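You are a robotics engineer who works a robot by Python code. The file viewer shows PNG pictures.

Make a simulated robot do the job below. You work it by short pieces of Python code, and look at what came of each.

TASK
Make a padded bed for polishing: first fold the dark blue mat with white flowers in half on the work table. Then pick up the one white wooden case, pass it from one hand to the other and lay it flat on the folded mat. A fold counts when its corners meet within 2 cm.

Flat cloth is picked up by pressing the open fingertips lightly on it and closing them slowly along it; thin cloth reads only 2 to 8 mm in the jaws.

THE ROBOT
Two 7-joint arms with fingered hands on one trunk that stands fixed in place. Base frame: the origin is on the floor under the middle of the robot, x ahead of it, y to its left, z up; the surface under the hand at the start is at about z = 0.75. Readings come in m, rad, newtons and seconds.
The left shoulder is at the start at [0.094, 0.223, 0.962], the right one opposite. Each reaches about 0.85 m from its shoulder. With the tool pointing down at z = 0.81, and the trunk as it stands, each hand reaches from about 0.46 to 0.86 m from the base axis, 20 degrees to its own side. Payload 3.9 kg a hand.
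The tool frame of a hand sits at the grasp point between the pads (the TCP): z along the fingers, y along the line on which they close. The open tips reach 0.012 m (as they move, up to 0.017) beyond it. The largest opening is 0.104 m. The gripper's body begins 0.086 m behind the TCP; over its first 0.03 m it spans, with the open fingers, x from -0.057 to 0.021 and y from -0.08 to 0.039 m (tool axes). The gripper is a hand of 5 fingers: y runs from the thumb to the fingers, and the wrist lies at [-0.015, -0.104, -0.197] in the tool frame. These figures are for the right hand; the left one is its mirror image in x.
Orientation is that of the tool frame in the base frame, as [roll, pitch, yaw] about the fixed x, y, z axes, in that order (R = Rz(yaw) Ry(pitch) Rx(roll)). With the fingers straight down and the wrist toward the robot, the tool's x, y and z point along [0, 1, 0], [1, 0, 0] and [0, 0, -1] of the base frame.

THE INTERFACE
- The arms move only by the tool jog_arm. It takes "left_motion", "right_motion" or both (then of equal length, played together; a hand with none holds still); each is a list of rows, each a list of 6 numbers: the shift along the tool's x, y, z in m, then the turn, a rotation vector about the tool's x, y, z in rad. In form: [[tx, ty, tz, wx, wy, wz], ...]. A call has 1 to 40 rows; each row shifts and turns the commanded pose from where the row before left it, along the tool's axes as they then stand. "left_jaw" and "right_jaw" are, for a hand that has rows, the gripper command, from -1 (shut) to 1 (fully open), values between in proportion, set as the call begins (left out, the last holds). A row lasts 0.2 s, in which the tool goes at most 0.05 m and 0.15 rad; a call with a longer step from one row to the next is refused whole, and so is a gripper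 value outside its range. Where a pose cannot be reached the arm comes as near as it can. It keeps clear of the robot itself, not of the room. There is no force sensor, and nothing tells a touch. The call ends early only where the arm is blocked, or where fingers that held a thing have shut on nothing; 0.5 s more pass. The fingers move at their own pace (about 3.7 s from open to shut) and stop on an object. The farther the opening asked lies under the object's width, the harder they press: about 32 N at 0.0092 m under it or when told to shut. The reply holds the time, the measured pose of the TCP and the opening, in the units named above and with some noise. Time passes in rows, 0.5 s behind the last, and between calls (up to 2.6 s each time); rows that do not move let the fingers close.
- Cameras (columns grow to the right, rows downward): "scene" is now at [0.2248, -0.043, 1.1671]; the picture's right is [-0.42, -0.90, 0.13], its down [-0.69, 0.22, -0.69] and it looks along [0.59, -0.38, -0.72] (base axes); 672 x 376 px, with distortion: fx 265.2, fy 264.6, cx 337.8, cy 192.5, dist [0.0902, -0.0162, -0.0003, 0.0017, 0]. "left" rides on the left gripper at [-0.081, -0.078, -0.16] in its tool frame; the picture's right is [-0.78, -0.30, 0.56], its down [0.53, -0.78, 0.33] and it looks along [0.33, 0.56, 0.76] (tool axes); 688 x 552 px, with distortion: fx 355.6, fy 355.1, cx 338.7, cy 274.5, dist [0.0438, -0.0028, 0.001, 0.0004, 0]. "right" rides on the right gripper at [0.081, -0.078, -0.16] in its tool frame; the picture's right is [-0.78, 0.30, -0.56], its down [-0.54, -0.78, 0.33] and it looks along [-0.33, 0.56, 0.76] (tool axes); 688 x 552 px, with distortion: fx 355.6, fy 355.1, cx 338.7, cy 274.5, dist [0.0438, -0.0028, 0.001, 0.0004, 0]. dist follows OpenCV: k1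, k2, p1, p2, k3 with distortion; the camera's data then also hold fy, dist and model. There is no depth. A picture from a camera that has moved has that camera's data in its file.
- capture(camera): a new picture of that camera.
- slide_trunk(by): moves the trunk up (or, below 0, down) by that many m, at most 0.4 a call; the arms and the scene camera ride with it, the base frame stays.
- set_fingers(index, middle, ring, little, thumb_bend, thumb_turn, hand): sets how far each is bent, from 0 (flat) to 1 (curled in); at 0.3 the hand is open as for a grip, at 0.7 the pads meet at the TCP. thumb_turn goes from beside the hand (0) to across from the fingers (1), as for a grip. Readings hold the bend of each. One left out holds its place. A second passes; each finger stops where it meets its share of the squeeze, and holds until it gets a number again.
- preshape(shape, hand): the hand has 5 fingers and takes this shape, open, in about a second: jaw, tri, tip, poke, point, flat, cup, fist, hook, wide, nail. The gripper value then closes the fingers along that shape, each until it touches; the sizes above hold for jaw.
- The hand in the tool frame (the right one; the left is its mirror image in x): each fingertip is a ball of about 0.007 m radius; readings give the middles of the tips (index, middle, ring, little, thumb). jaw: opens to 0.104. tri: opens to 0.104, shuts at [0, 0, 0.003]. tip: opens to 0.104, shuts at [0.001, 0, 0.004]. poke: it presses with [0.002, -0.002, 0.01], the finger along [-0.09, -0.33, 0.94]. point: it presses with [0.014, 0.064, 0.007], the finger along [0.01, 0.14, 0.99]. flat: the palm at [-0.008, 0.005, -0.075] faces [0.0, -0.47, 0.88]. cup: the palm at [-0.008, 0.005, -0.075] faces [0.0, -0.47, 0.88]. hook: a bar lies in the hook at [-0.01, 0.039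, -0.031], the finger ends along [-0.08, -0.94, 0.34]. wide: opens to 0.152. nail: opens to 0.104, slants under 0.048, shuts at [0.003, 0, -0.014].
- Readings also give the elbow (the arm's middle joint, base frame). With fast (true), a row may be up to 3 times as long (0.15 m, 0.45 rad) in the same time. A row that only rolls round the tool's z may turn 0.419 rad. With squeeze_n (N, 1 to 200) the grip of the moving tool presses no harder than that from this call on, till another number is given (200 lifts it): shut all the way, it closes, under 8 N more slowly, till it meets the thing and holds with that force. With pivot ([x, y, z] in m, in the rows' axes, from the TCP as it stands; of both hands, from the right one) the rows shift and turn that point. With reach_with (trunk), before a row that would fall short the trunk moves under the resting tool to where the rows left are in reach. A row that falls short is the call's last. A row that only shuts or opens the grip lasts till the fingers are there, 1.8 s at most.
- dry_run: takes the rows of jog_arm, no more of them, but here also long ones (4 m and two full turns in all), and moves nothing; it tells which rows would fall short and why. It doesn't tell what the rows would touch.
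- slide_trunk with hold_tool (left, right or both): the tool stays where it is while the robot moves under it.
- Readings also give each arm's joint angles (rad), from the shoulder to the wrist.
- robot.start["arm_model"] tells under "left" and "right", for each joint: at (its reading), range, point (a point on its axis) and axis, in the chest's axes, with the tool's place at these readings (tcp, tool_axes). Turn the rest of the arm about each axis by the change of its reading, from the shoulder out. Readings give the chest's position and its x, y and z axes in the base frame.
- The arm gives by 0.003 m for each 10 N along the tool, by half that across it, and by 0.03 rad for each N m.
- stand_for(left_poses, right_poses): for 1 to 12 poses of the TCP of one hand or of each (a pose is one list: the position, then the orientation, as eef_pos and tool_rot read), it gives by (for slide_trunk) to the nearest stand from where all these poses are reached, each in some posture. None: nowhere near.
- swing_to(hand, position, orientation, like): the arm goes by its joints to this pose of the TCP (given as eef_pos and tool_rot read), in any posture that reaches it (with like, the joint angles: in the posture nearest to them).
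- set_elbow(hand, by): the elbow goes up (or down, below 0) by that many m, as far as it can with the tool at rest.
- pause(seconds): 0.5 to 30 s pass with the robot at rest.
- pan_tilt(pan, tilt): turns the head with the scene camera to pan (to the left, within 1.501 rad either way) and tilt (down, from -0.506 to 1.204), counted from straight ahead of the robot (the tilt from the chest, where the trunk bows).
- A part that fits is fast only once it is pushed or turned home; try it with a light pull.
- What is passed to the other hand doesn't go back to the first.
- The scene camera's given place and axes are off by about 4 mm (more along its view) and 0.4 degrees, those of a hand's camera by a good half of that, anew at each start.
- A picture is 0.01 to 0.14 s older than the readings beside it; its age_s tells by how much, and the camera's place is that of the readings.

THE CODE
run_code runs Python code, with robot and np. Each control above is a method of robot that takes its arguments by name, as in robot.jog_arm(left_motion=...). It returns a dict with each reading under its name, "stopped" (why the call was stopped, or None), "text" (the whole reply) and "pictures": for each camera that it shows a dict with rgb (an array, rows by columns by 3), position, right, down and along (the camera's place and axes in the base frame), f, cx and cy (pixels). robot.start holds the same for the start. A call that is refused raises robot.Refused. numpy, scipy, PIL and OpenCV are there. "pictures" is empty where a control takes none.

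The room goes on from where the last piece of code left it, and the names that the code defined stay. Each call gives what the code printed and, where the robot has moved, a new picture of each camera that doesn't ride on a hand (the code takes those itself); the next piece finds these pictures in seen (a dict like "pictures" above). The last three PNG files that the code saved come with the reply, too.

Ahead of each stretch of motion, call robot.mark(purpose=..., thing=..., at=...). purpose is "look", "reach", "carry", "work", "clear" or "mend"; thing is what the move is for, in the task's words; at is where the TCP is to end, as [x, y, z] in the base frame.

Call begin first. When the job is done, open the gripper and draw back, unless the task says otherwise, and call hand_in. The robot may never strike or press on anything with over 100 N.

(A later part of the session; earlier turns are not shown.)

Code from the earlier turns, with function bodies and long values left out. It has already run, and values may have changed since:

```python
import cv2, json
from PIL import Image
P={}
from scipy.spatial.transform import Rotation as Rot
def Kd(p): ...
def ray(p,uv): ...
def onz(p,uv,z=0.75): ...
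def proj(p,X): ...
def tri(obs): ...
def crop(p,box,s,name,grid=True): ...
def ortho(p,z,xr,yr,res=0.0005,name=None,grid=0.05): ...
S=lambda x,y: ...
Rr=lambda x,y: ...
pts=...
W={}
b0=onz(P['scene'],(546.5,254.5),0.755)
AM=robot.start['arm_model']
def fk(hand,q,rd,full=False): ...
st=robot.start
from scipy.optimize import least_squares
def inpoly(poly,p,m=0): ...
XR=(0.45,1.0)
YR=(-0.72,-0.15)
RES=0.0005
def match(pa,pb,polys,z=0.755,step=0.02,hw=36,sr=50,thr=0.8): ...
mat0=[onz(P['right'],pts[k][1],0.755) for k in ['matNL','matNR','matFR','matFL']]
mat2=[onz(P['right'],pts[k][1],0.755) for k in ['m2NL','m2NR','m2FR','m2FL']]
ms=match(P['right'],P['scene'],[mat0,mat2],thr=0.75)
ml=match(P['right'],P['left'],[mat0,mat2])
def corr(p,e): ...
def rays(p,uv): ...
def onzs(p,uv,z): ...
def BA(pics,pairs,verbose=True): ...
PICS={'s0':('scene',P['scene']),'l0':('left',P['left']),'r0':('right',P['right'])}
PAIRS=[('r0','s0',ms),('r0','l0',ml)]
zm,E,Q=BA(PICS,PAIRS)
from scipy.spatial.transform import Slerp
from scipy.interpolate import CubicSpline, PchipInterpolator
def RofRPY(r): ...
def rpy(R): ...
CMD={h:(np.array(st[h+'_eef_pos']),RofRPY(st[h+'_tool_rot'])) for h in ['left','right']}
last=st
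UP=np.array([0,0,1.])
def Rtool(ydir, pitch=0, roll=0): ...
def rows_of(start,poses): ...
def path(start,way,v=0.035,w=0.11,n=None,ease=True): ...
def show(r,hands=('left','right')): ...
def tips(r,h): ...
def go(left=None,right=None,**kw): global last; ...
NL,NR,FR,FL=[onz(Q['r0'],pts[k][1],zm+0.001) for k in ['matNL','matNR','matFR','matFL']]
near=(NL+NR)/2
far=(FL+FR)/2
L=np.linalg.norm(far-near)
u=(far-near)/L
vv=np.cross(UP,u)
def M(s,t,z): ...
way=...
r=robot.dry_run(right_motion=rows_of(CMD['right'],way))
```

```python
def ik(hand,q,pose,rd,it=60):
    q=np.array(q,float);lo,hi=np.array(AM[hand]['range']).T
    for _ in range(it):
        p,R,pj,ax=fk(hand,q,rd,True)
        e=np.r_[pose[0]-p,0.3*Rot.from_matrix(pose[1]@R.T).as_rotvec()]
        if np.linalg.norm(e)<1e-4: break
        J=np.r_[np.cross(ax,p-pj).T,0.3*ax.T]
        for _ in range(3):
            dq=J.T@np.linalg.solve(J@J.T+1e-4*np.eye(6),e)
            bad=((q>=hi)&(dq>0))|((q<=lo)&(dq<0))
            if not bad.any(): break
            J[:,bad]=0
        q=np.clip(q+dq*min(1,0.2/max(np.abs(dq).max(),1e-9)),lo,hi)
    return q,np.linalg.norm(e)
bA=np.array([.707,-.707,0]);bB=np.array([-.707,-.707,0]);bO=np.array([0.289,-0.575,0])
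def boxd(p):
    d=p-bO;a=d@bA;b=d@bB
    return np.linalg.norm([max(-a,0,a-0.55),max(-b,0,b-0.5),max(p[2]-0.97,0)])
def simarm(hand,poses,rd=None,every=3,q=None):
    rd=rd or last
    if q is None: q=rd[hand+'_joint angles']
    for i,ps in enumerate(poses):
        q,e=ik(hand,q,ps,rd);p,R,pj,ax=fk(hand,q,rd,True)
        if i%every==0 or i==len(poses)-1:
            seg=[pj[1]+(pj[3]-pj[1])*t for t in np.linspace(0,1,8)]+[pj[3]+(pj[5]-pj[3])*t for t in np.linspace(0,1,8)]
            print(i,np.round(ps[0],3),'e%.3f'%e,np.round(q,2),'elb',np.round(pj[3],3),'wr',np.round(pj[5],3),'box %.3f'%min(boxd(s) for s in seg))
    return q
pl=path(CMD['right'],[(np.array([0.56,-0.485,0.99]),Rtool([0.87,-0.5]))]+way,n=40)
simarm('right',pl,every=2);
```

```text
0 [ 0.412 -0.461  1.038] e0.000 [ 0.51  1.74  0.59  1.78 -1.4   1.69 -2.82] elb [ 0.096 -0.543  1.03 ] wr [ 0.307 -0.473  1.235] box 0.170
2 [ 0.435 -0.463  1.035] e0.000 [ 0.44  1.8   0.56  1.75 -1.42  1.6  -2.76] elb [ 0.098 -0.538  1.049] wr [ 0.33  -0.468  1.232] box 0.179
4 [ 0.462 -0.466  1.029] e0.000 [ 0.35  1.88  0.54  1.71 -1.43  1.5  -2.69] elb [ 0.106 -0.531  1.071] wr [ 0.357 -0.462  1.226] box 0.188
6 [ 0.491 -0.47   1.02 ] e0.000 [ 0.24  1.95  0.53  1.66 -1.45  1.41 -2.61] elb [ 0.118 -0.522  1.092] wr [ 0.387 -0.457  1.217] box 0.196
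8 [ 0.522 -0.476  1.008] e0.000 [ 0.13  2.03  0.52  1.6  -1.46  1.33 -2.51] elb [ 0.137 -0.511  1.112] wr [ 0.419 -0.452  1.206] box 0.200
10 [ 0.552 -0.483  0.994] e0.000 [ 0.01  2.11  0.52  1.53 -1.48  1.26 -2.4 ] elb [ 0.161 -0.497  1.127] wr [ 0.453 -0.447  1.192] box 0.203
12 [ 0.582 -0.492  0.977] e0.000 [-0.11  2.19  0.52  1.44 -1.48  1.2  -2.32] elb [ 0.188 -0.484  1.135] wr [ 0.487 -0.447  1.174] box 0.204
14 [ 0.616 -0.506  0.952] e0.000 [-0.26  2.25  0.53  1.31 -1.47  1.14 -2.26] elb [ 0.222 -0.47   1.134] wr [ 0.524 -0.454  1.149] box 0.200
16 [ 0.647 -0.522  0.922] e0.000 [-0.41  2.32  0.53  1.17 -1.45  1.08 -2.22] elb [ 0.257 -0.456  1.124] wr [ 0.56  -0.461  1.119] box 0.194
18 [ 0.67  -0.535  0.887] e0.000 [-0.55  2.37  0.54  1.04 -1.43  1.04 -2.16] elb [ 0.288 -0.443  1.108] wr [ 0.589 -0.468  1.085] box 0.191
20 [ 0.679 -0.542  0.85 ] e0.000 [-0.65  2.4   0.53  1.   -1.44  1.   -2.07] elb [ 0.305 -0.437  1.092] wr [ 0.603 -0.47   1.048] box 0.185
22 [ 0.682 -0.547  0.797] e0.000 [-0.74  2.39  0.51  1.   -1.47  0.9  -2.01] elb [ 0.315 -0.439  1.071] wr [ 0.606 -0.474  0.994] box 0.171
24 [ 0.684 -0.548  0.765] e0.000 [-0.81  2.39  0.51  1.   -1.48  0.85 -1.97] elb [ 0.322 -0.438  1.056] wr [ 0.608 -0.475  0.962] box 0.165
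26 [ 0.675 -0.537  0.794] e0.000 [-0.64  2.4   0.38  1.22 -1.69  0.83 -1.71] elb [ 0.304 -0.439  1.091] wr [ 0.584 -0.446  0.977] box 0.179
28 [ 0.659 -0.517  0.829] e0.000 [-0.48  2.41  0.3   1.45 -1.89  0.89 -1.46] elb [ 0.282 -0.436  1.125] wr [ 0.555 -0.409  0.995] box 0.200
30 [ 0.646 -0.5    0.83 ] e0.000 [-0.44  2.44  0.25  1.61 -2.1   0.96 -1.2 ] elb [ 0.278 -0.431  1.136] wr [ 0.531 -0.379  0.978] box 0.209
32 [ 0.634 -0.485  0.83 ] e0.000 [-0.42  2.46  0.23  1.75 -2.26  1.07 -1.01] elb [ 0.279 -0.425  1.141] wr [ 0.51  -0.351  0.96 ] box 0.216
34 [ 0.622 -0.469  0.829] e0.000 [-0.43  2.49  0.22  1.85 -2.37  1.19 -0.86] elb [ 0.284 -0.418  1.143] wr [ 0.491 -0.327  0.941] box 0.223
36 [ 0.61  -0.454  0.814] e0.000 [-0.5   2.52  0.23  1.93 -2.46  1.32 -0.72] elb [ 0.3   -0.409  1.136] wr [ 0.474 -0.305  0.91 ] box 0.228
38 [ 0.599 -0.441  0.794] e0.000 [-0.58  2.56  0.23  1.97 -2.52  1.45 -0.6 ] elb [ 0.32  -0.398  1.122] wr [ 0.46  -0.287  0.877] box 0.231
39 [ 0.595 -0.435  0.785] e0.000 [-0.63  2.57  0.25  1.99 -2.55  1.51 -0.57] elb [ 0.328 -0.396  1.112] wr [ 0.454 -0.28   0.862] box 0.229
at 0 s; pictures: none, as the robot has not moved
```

```python
robot.mark(purpose='reach',thing='dark blue mat with white flowers',at=[float(x) for x in M(0.194,0,0.767)])
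pl=path(CMD['right'],[(np.array([0.56,-0.485,0.985]),Rtool([0.85,-0.53])),(M(0.188,0.002,0.835),Rtool(u))],v=0.036)
print(len(pl),np.max([np.linalg.norm(r[:3]) for r in rows_of(CMD['right'],pl)]))
r=go(right=pl,right_jaw=-0.02)
def cap(c,name=None):
    global last
    r=robot.capture(camera=c);p=r['pictures'][c]
    if name: Image.fromarray(p['rgb']).save(name)
    return p
P['r1']=cap('right','r.png')
print(r['text'])
```

```text
14 0.03186719017499907
t 4.1 stopped None
right [ 0.6783 -0.5403  0.8357] err [-0.0034  0.0021  0.0007] rot err [-0.0013 -0.001  -0.0006] w 0.0505 elbow [0.3023, -0.4414, 1.0953] q [-0.642, 2.384, 0.515, 1.054, -1.473, 0.977, -2.019]
  tips [[0.0058, 0.0327, 0.0038], [-0.0114, 0.0329, 0.0037], [-0.0268, 0.0323, -0.0002], [-0.0428, 0.0347, -0.0118], [-0.0003, -0.0328, 0.0023]] bend [0.5, 0.5, 0.5, 0.51, 0.5, 1.0]
time: 4.1
left_eef_pos: [0.4957, -0.0903, 0.9515]
left_tool_rot: [-3.14, -0.001, 1.572]
left_width: 0.1037
left_shape: jaw
left_bend: [0.3, 0.3, 0.3, 0.3, 0.3, 0.97]
left_fingertips: [[-0.0056, 0.0578, 0.0032], [0.0109, 0.0592, 0.0043], [0.0289, 0.06, 0.0004], [0.0429, 0.0572, -0.0189], [0.0003, -0.0591, 0.0015]]
left_joint angles: [2.018, -0.017, -1.115, 1.648, 1.054, -2.014, 1.429]
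left_elbow: [0.4167, 0.1985, 1.0208]
right_eef_pos: [0.6783, -0.5403, 0.8357]
right_tool_rot: [3.14, 0.0, 0.665]
right_width: 0.0505
right_shape: jaw
right_bend: [0.5, 0.5, 0.5, 0.51, 0.5, 1.0]
right_fingertips: [[0.0058, 0.0327, 0.0038], [-0.0114, 0.0329, 0.0037], [-0.0268, 0.0323, -0.0002], [-0.0428, 0.0347, -0.0118], [-0.0003, -0.0328, 0.0023]]
right_joint angles: [-0.642, 2.384, 0.515, 1.054, -1.473, 0.977, -2.019]
right_elbow: [0.3023, -0.4414, 1.0953]
right joints allow a turn about the tool's z of: [0.698, -0.698]
trunk travel left (down, up): [-0.1, 0.291]
chest position: [0.0582, -0.0026, 0.973]
chest axes: [[0.9551, 0.0007, -0.2962], [0.0, 1.0, 0.0022], [0.2962, -0.0021, 0.9551]]
head pan, tilt: [-0.454, 0.534]
at 4 s; pictures: scene, r.png
```

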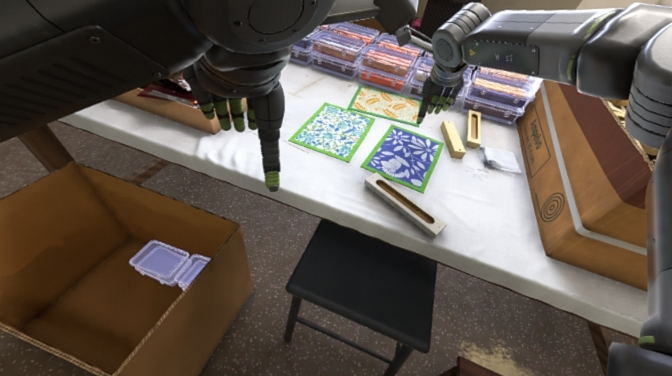

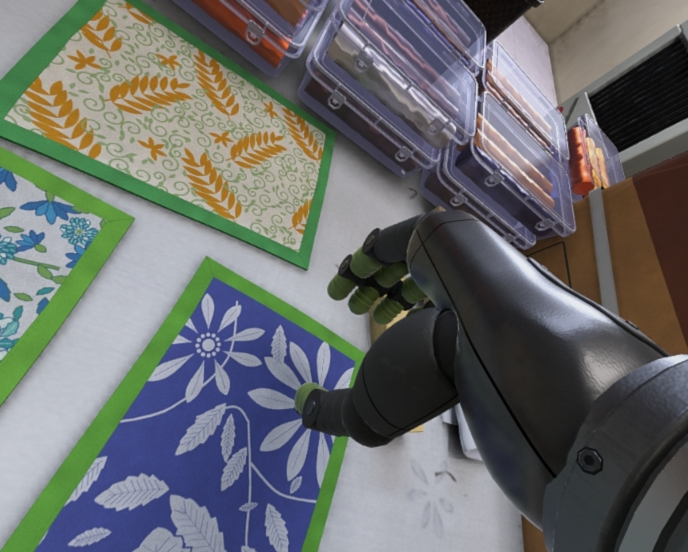

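```python
m1=match(P['right'],P['r1'],[mat0,mat2],z=0.751,thr=0.93,step=0.015);print(len(m1))
PICS['r1']=('right',P['r1']);PAIRS.append(('r0','r1',m1))
zm,E,Q=BA(PICS,PAIRS)
print(np.median([tri([(P['right'],k[2]),(P['r1'],k[3])])[0][2] for k in m1]))
NL,NR,FR,FL=[onz(Q['r0'],pts[k][1],zm) for k in ['matNL','matNR','matFR','matFL']]
print(NL,NR,FR,FL,onz(Q['r1'],(207,256),zm))
crop(P['r1'],(0,120,400,460),3,'a.png')
im=P['r1']['rgb'].copy()
for t in proj(Q['r1'],tips(last,'right')): cv2.circle(im,(int(round(t[0])),int(round(t[1]))),2,(255,0,0),-1)
crop({'rgb':im},(260,200,460,460),4,'b.png')
```

```text
51
z 0.7510208987402792 +- 0.0019140812947580797 rms px 0.16393598210631913
{'scene': array([-0.001 ,  0.0029,  0.006 , -0.0029,  0.0018, -0.0026]), 'left': array([ 0.0018,  0.0006, -0.0013, -0.0034,  0.0003, -0.0009]), 'right': array([ 0.001 , -0.0015, -0.004 , -0.0018,  0.0018,  0.003 ])}
0.7480154582499013
[ 0.6261 -0.3482  0.751 ] [ 0.5006 -0.445   0.751 ] [ 0.6448 -0.6286  0.751 ] [ 0.7704 -0.5318  0.751 ] [ 0.7689 -0.5325  0.751 ]
at 4 s; pictures: a.png, b.png
```

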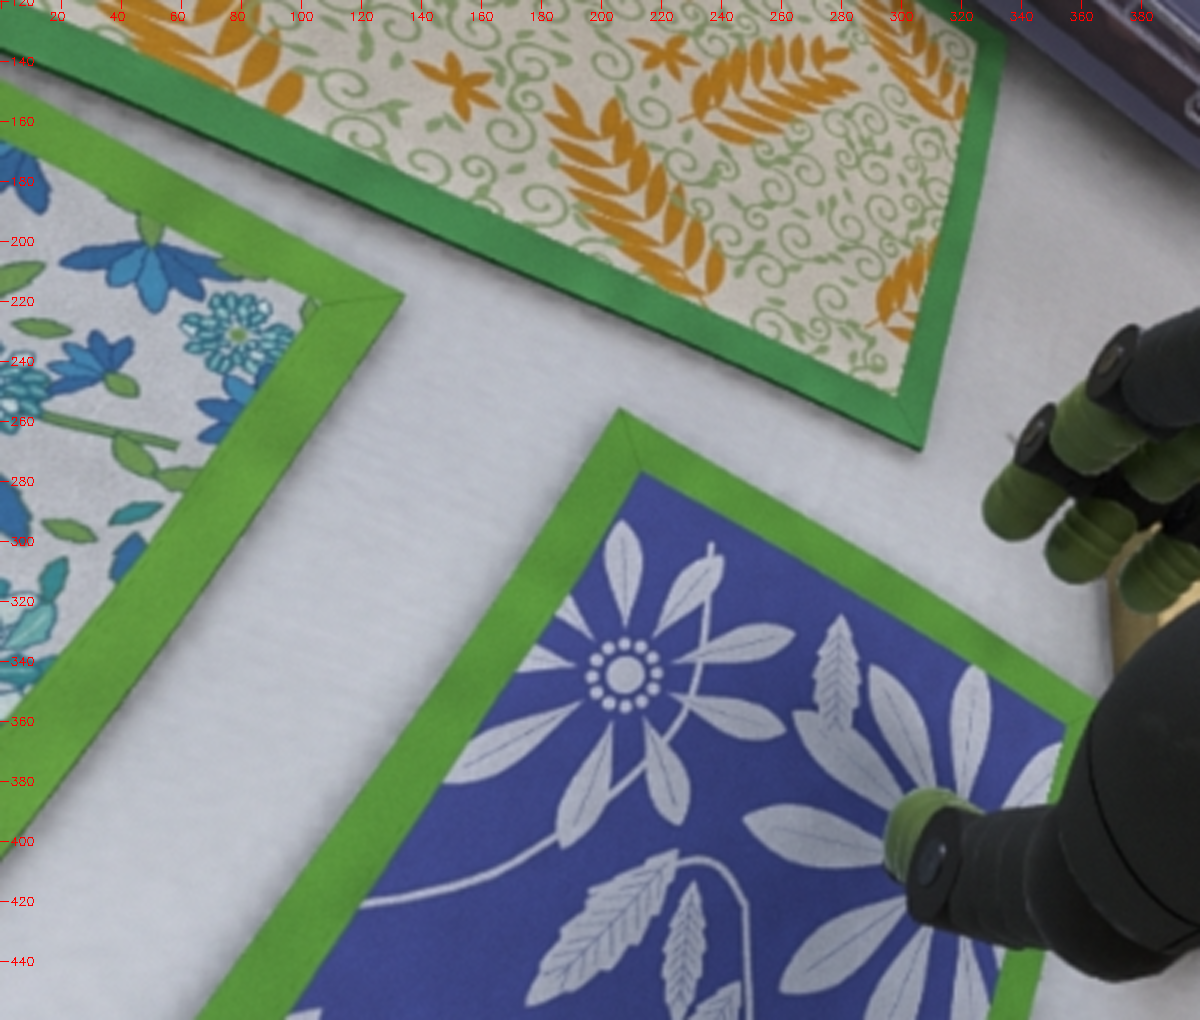

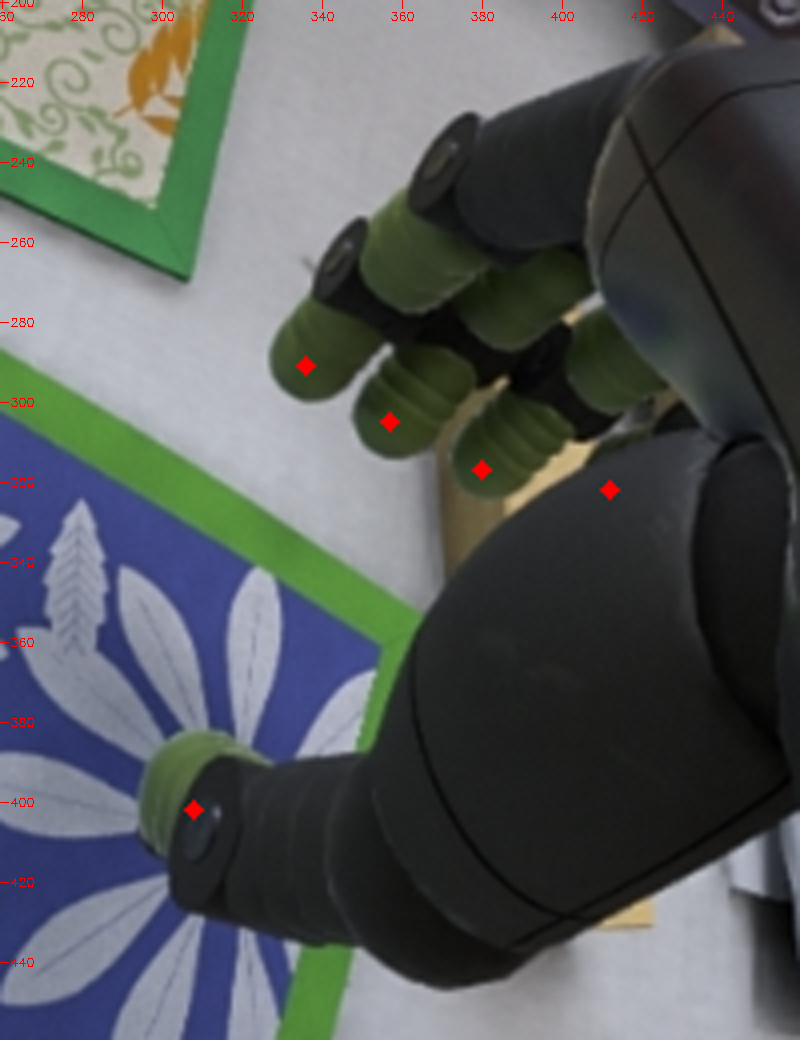

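```python
def sync(h,rot=False):
    CMD[h]=(np.array(last[h+'_eef_pos']),RofRPY(last[h+'_tool_rot']) if rot else CMD[h][1])
sync('right')
near=(NL+NR)/2;far=(FL+FR)/2;L=np.linalg.norm(far-near);u=(far-near)/L;vv=np.cross(UP,u)
def ST(p):
    p=np.atleast_2d(p);return np.c_[(p-near)@u,(p-near)@vv,p[:,2]]
Rg=Rtool(u,1)
p0=CMD['right'][0];p1=M(0.1925,0.002,0.7615)
pl=[]
for f,g in [(0.2,0.3),(0.5,0.7),(0.75,0.95),(0.89,1),(0.96,1),(1,1)]:
    p=p0+(p1-p0)*np.array([g,g,f]);pl.append((p,Rtool(u,g)))
r=go(right=pl)
print(ST(tips(r,'right')))
P['r2']=cap('right','r.png')
crop(P['r2'],(220,180,480,460),4,'b.png')
```

```text
t 5.6 stopped None
right [ 0.6871 -0.547   0.7629] err [ 0.0033 -0.0003  0.0014] rot err [-0.0007  0.0007  0.0025] w 0.0509 elbow [0.3214, -0.4367, 1.061] q [-0.791, 2.4, 0.48, 1.03, -1.51, 0.829, -1.922]
  tips [[0.0058, 0.0327, 0.0038], [-0.0114, 0.0329, 0.0037], [-0.0268, 0.0323, -0.0002], [-0.0428, 0.0347, -0.0118], [-0.0003, -0.0328, 0.0023]] bend [0.5, 0.5, 0.5, 0.51, 0.5, 1.0]
[[ 0.2275  0.0103  0.7597]
 [ 0.2277 -0.0069  0.7598]
 [ 0.2271 -0.0223  0.7637]
 [ 0.2293 -0.0383  0.7754]
 [ 0.162   0.004   0.76  ]]
at 6 s; pictures: scene, r.png, b.png
```

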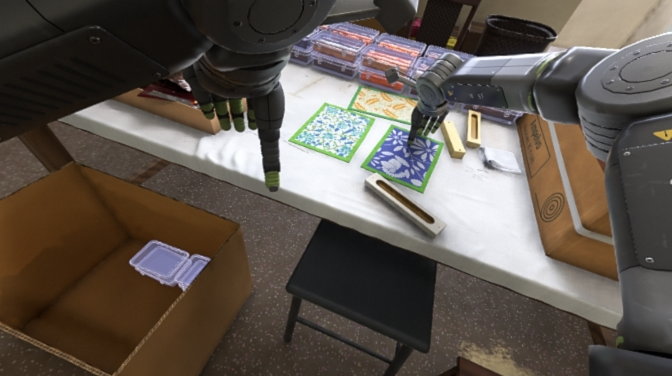

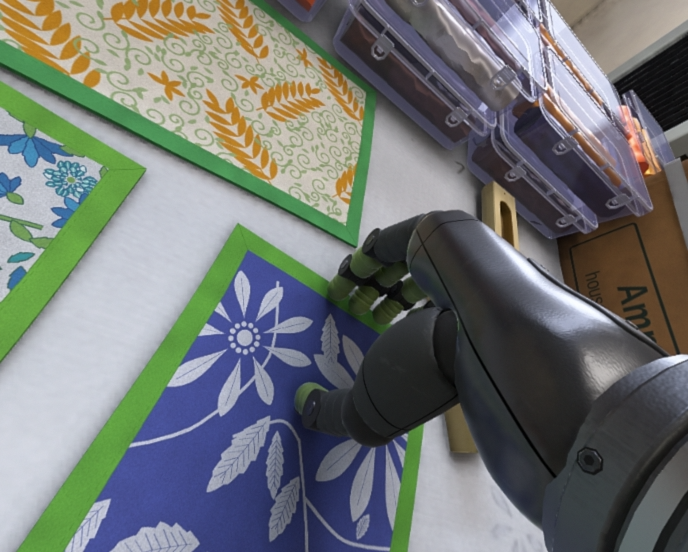

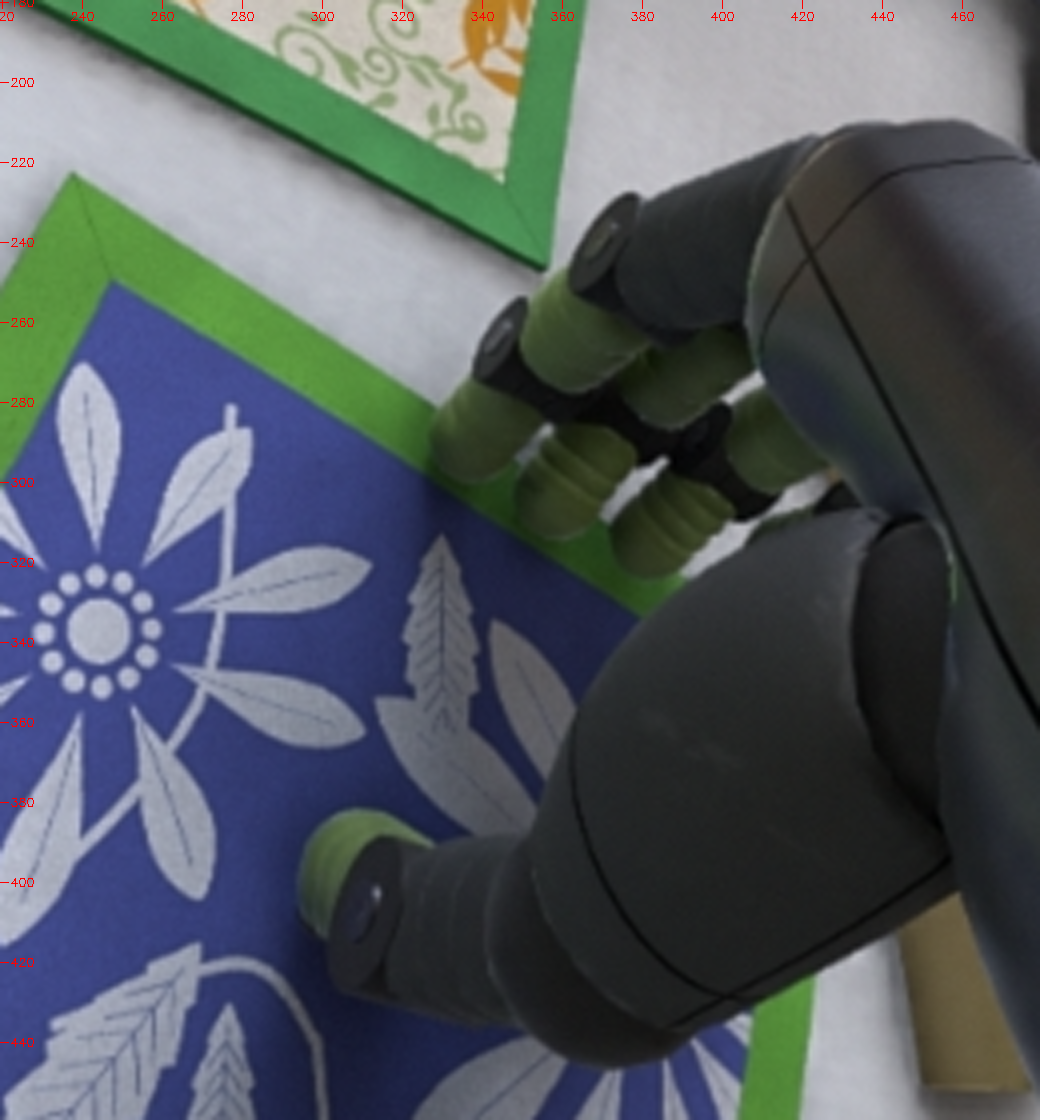

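```python
m2=match(P['r1'],P['r2'],[mat0,mat2],z=0.751,thr=0.93,step=0.015);print(len(m2))
m3=match(P['right'],P['r2'],[mat0,mat2],z=0.751,thr=0.93,step=0.015);print(len(m3))
PICS['r2']=('right',P['r2']);PAIRS.append(('r0','r2',m3))
zm,E,Q=BA(PICS,PAIRS)
print(np.median([tri([(P['r1'],k[2]),(P['r2'],k[3])])[0][2] for k in m2]))
print(ST(onz(Q['r2'],(220+73/4-.5,180+173/4-.5),zm)))
sync('right')
r=go(right=[(CMD['right'][0]+np.array([0,0,-0.0025])-0.001*u-0.001*vv,Rg)])
print(ST(tips(r,'right')))
```

```text
22
15
z 0.7505636237665219 +- 0.0018585870217029822 rms px 0.19969879439091648
{'scene': array([-0.002 ,  0.0032,  0.0062, -0.003 ,  0.002 , -0.0033]), 'left': array([ 0.0013,  0.0009, -0.0005, -0.0038,  0.0005, -0.0011]), 'right': array([ 0.0006, -0.0027, -0.0041, -0.0026,  0.001 ,  0.0013])}
0.7394326014639647
[[0.2334 0.0792 0.7506]]
t 6.0 stopped None
right [ 0.6868 -0.5467  0.7627] err [0.0011 0.0001 0.0023] rot err [-0.0011 -0.0021  0.0035] w 0.0512 elbow [0.321, -0.4383, 1.0625] q [-0.791, 2.4, 0.478, 1.033, -1.513, 0.826, -1.916]
  tips [[0.0058, 0.0327, 0.0038], [-0.0114, 0.0329, 0.0037], [-0.0268, 0.0323, -0.0002], [-0.0428, 0.0347, -0.0118], [0.0003, -0.0319, 0.0034]] bend [0.5, 0.5, 0.5, 0.51, 0.5, 1.0]
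[[ 0.2271  0.0103  0.7595]
 [ 0.2273 -0.0069  0.7596]
 [ 0.2267 -0.0223  0.7635]
 [ 0.2289 -0.0383  0.7751]
 [ 0.1625  0.0046  0.7587]]
at 6 s; pictures: scene
```

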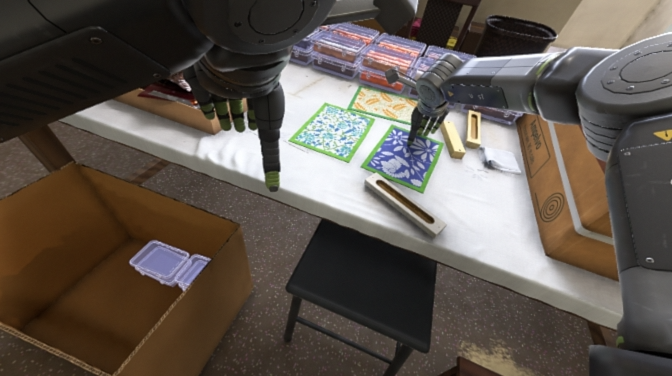

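```python
r=go(right=[CMD['right']]*8,right_jaw=-1,squeeze_n=20)
print(ST(tips(r,'right')))
P['r3']=cap('right','r.png')
crop(P['r3'],(200,180,480,460),4,'b.png')
P['s3']=cap('scene');crop(P['s3'],(330,70,500,250),5,'a.png')
```

```text
t 10.0 stopped None
right [ 0.685  -0.5471  0.7631] err [-0.0007 -0.0003  0.0027] rot err [ 0.0002 -0.0037 -0.0025] w 0.0 elbow [0.3218, -0.435, 1.062] q [-0.789, 2.398, 0.476, 1.035, -1.513, 0.827, -1.915]
  tips [[0.0061, 0.0022, 0.004], [-0.0114, 0.0025, 0.0016], [-0.0267, 0.0002, 0.0003], [-0.0426, 0.0019, -0.012], [0.0009, -0.0122, 0.0022]] bend [0.7, 0.72, 0.72, 0.72, 0.66, 1.0]
[[ 0.1958  0.0088  0.7592]
 [ 0.196  -0.0087  0.7615]
 [ 0.1937 -0.024   0.7627]
 [ 0.1951 -0.0399  0.775 ]
 [ 0.1814  0.0036  0.7607]]
at 10 s; pictures: scene, r.png, b.png, a.png
```

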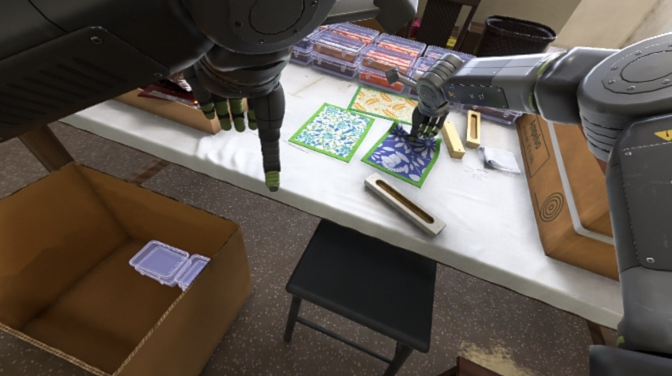

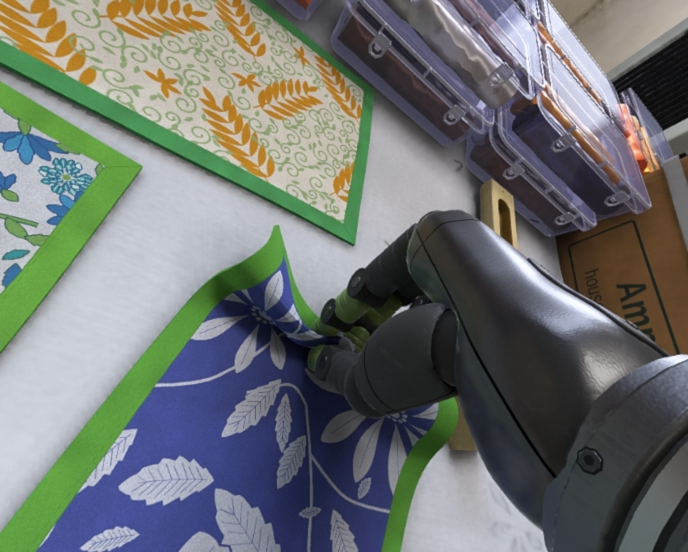

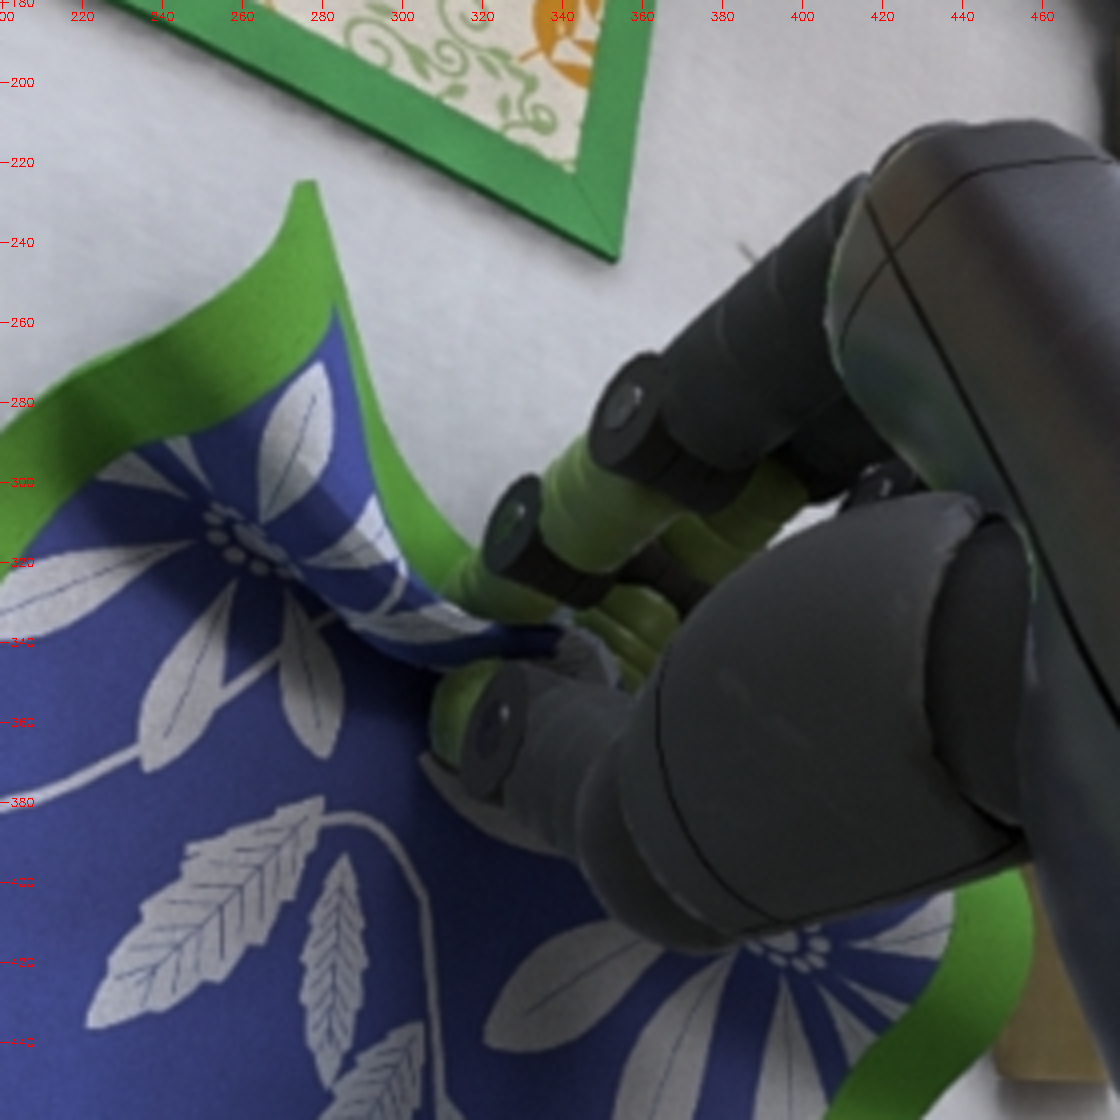

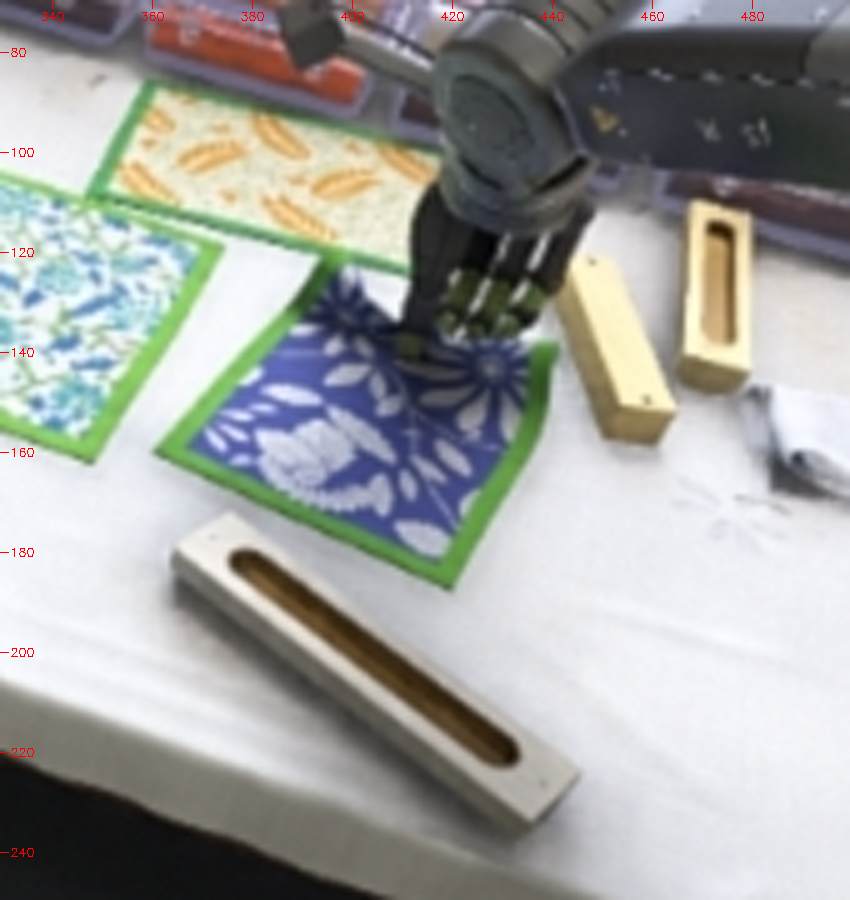

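```python
ZT=0.7522
def cc(n,c): return corr(P[n],E[c])
def px(box,s,x,y): return (box[0]+x/s-.5,box[1]+y/s-.5)
b=(330,70)
q=cc('s3','scene')
a1=onz(q,px(b,5,154,452),zm);a2=onz(q,px(b,5,453,590),zm)
print(ST(a1),ST(a2))
print('ref m2NR',ST(onz(q,px(b,5,94,464),zm)),ST(onz(Q['r0'],pts['m2NR'][1],zm)))
print('ref hole2',ST(onz(q,px(b,5,543,784),0.77)),ST(onz(Q['r0'],pts['hole2'][1],0.77)))
mm=match(P['r2'],P['r3'],[mat0],z=0.751,thr=0.85,step=0.015,sr=70)
for k in mm: print(ST(onz(Q['r2'],k[2],zm)),ST(onz(cc('r3','right'),k[3],zm)))
```

```text
[[0.0234 0.088  0.7506]] [[ 0.0139 -0.0688  0.7506]]
ref m2NR [[-0.003   0.109   0.7506]] [[-0.003   0.1088  0.7506]]
ref hole2 [[-0.0972 -0.1258  0.77  ]] [[-0.0978 -0.126   0.77  ]]
[[0.141  0.0554 0.7506]] [[0.1607 0.0548 0.7506]]
[[0.1193 0.0528 0.7506]] [[0.1396 0.0541 0.7506]]
[[0.1314 0.0432 0.7506]] [[0.1512 0.0433 0.7506]]
[[0.1218 0.031  0.7506]] [[0.14   0.0323 0.7506]]
[[0.134  0.0215 0.7506]] [[0.1509 0.0225 0.7506]]
[[0.1462 0.0119 0.7506]] [[0.1625 0.0126 0.7506]]
[[0.1244 0.0093 0.7506]] [[0.1415 0.0109 0.7506]]
[[ 0.1366 -0.0003  0.7506]] [[0.1527 0.0009 0.7506]]
[[ 0.1488 -0.0099  0.7506]] [[ 0.1642 -0.0096  0.7506]]
[[ 0.1392 -0.0221  0.7506]] [[ 0.1543 -0.0215  0.7506]]
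[[ 0.1513 -0.0317  0.7506]] [[ 0.1647 -0.0308  0.7506]]
[[ 0.1879 -0.0604  0.7506]] [[ 0.2124 -0.0831  0.7506]]
[[ 0.1418 -0.0438  0.7506]] [[ 0.1553 -0.0431  0.7506]]
at 10 s; pictures: none, as the robot has not moved
```

```python
near0,u0,vv0=near.copy(),u.copy(),vv.copy()
near=(a1+a2)/2;vv=(a1-a2)/np.linalg.norm(a1-a2);u=np.cross(vv,UP)
sync('right');print(ST(CMD['right'][0]))
PIN=np.array([0,-0.005,0.003])
def pinch(s,t,z,pitch):
    R=Rtool(u,pitch);return (M(s,t,z)-R@PIN,R)
robot.mark(purpose='work',thing='dark blue mat with white flowers',at=[float(x) for x in pinch(0.056,0.003,0.785,42)[0]])
pl=path(CMD['right'],[pinch(0.157,0.003,0.786,6),pinch(0.128,0.003,0.810,18),pinch(0.090,0.003,0.815,32)],n=10)
r=go(right=pl)
def look(n,h='right',box=(330,70,500,250)):
    P['r'+n]=cap(h,'r.png');P['s'+n]=cap('scene');crop(P['s'+n],box,5,'a.png')
look('4')
P['l4']=cap('left','l.png')
```

```text
[[0.175  0.0037 0.7631]]
t 12.5 stopped None
right [ 0.6373 -0.4805  0.8155] err [-0.0003 -0.0007 -0.0047] rot err [-0.0015  0.0038  0.0008] w 0.0 elbow [0.2907, -0.448, 1.0983] q [-0.586, 2.365, 0.447, 1.758, -2.421, 1.326, -0.995]
  tips [[0.0061, 0.004, 0.0044], [-0.0114, 0.0025, 0.0016], [-0.0267, 0.0002, 0.0003], [-0.0436, 0.0012, -0.0122], [0.0011, -0.0096, 0.0019]] bend [0.7, 0.72, 0.72, 0.72, 0.67, 1.0]
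at 13 s; pictures: scene, r.png, a.png, l.png
```

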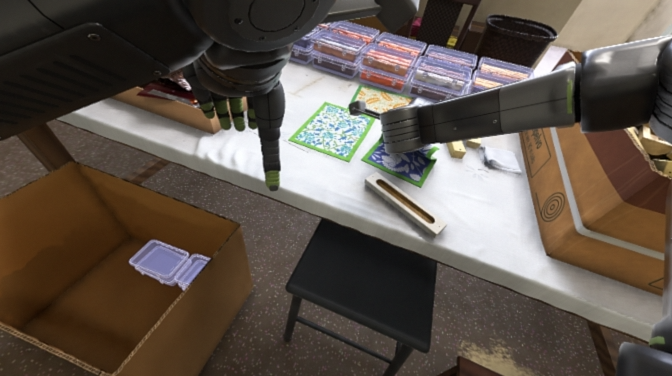

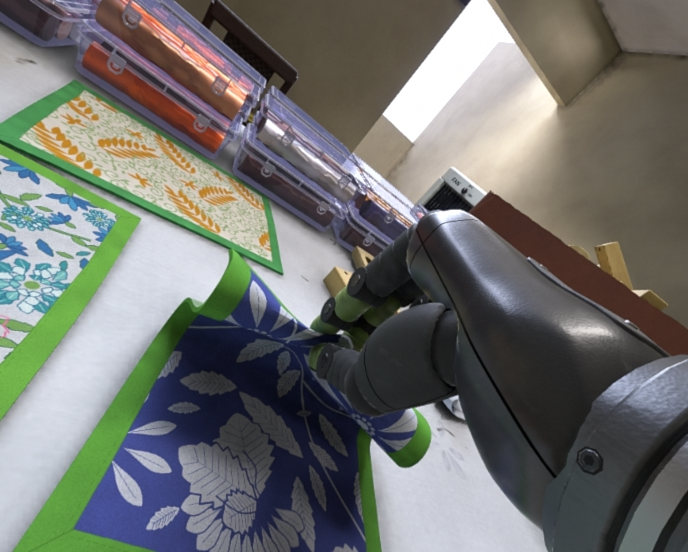

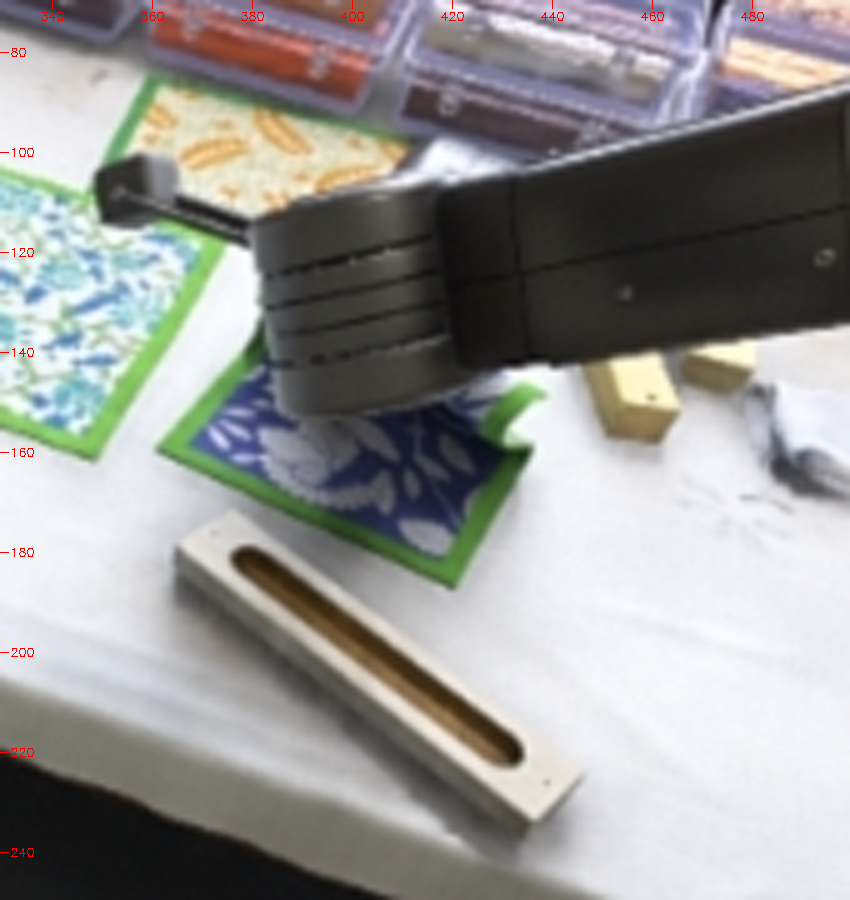

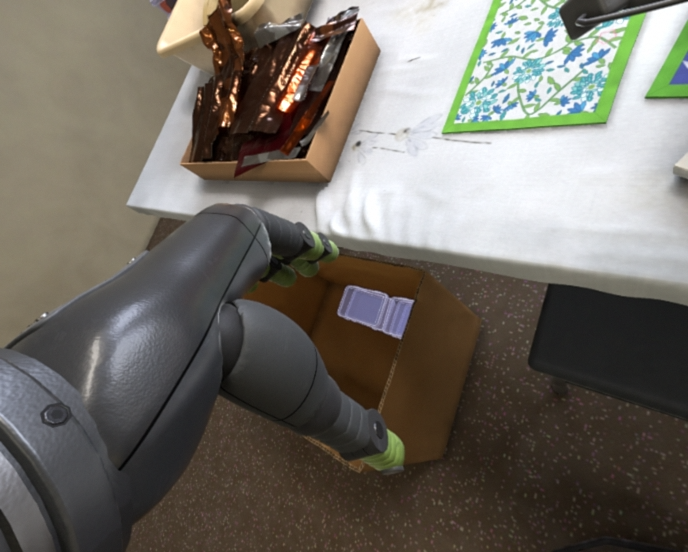

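```python
crop(P['r4'],(120,220,460,500),4,'b.png')
crop(P['s4'],(400,130,460,195),12,'a.png')
q=cc('s4','scene')
print(ST(onz(q,px(b,5,156,450),zm)),ST(onz(q,px(b,5,456,589),zm)))
print(ST(onz(cc('r4','right'),(75,528),zm)))
```

```text
[[-0.0003  0.0784  0.7506]] [[-0.0004 -0.0787  0.7506]]
[[0.0122 0.0672 0.7506]]
at 13 s; pictures: b.png, a.png
```

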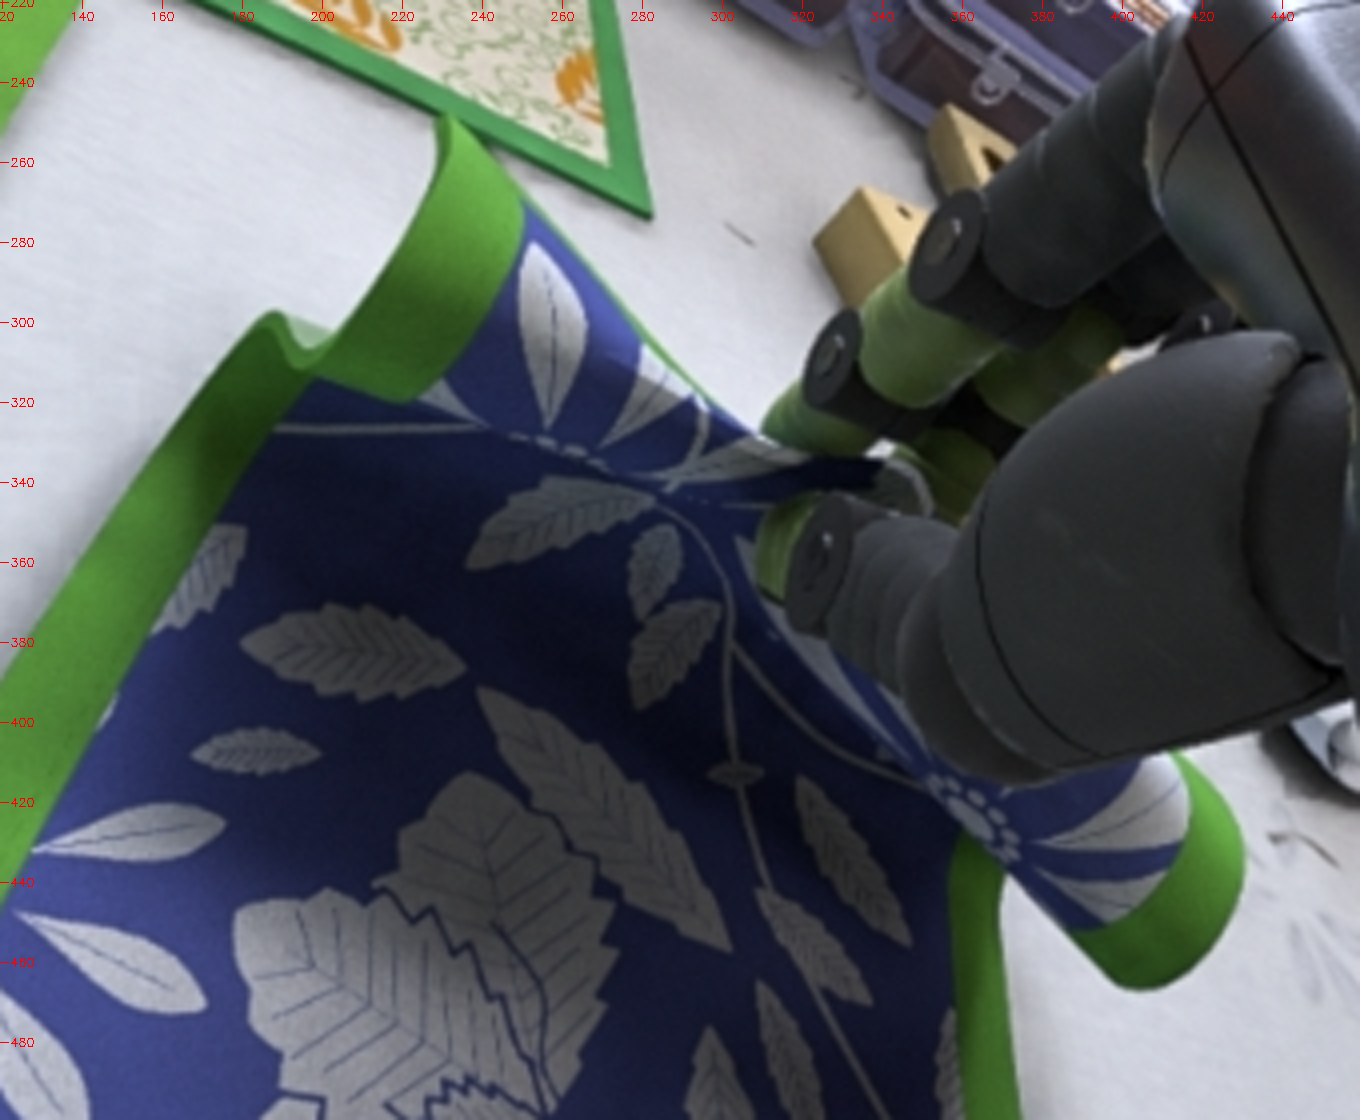

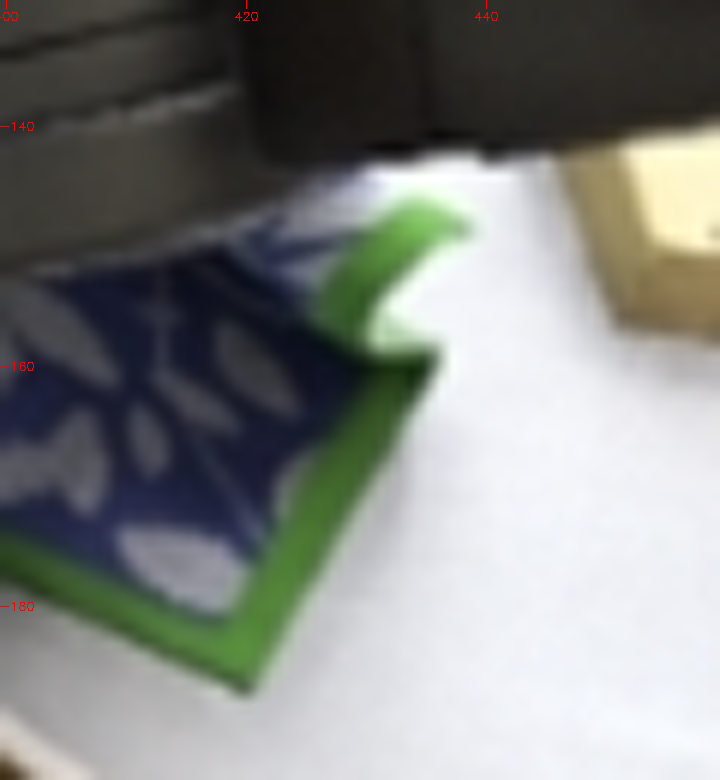

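```python
def ont(p,uv,t):
    o,v=ray(p,uv);return o+v*((t-(o-near)@vv)/(v@vv))
qr=cc('r4','right');qs=cc('s4','scene')
for xy in [(1015,1119),(1003,1000),(998,930),(1003,875),(1080,960),(1120,987),(1160,988),(1210,950),(1240,890),(1244,840),(1220,790),(1180,750)]:
    print(xy,ST(ont(qr,px((120,220),4,*xy),-0.076)))
print()
for xy in [(251,695),(330,550),(400,430),(441,358),(420,350),(390,352),(368,330),(380,290),(410,255),(445,238),(475,232)]:
    print(xy,ST(ont(qs,px((400,130),12,*xy),-0.076)))
```

```text
(1015, 1119) [[ 0.0642 -0.076   0.7543]]
(1003, 1000) [[ 0.0821 -0.076   0.7549]]
(998, 930) [[ 0.0938 -0.076   0.7558]]
(1003, 875) [[ 0.1024 -0.076   0.7587]]
(1080, 960) [[ 0.0793 -0.076   0.7726]]
(1120, 987) [[ 0.0714 -0.076   0.7794]]
(1160, 988) [[ 0.0674 -0.076   0.7867]]
(1210, 950) [[ 0.0676 -0.076   0.797 ]]
(1240, 890) [[ 0.0725 -0.076   0.8049]]
(1244, 840) [[ 0.0787 -0.076   0.8081]]
(1220, 790) [[ 0.0884 -0.076   0.8067]]
(1180, 750) [[ 0.0994 -0.076   0.8016]]

(251, 695) [[ 0.1705 -0.076   0.6095]]
(330, 550) [[ 0.2302 -0.076   0.6168]]
(400, 430) [[ 0.3827 -0.076   0.5555]]
(441, 358) [[ 0.4646 -0.076   0.5315]]
(420, 350) [[ 0.0362 -0.076   0.8106]]
(390, 352) [[-0.1461 -0.076   0.9277]]
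(368, 330) [[-0.246  -0.076   0.9946]]
(380, 290) [[-0.2624 -0.076   1.0091]]
(410, 255) [[-0.2369 -0.076   0.9973]]
(445, 238) [[-0.1603 -0.076   0.9536]]
(475, 232) [[-0.0195 -0.076   0.8709]]
at 13 s; pictures: none, as the robot has not moved
```

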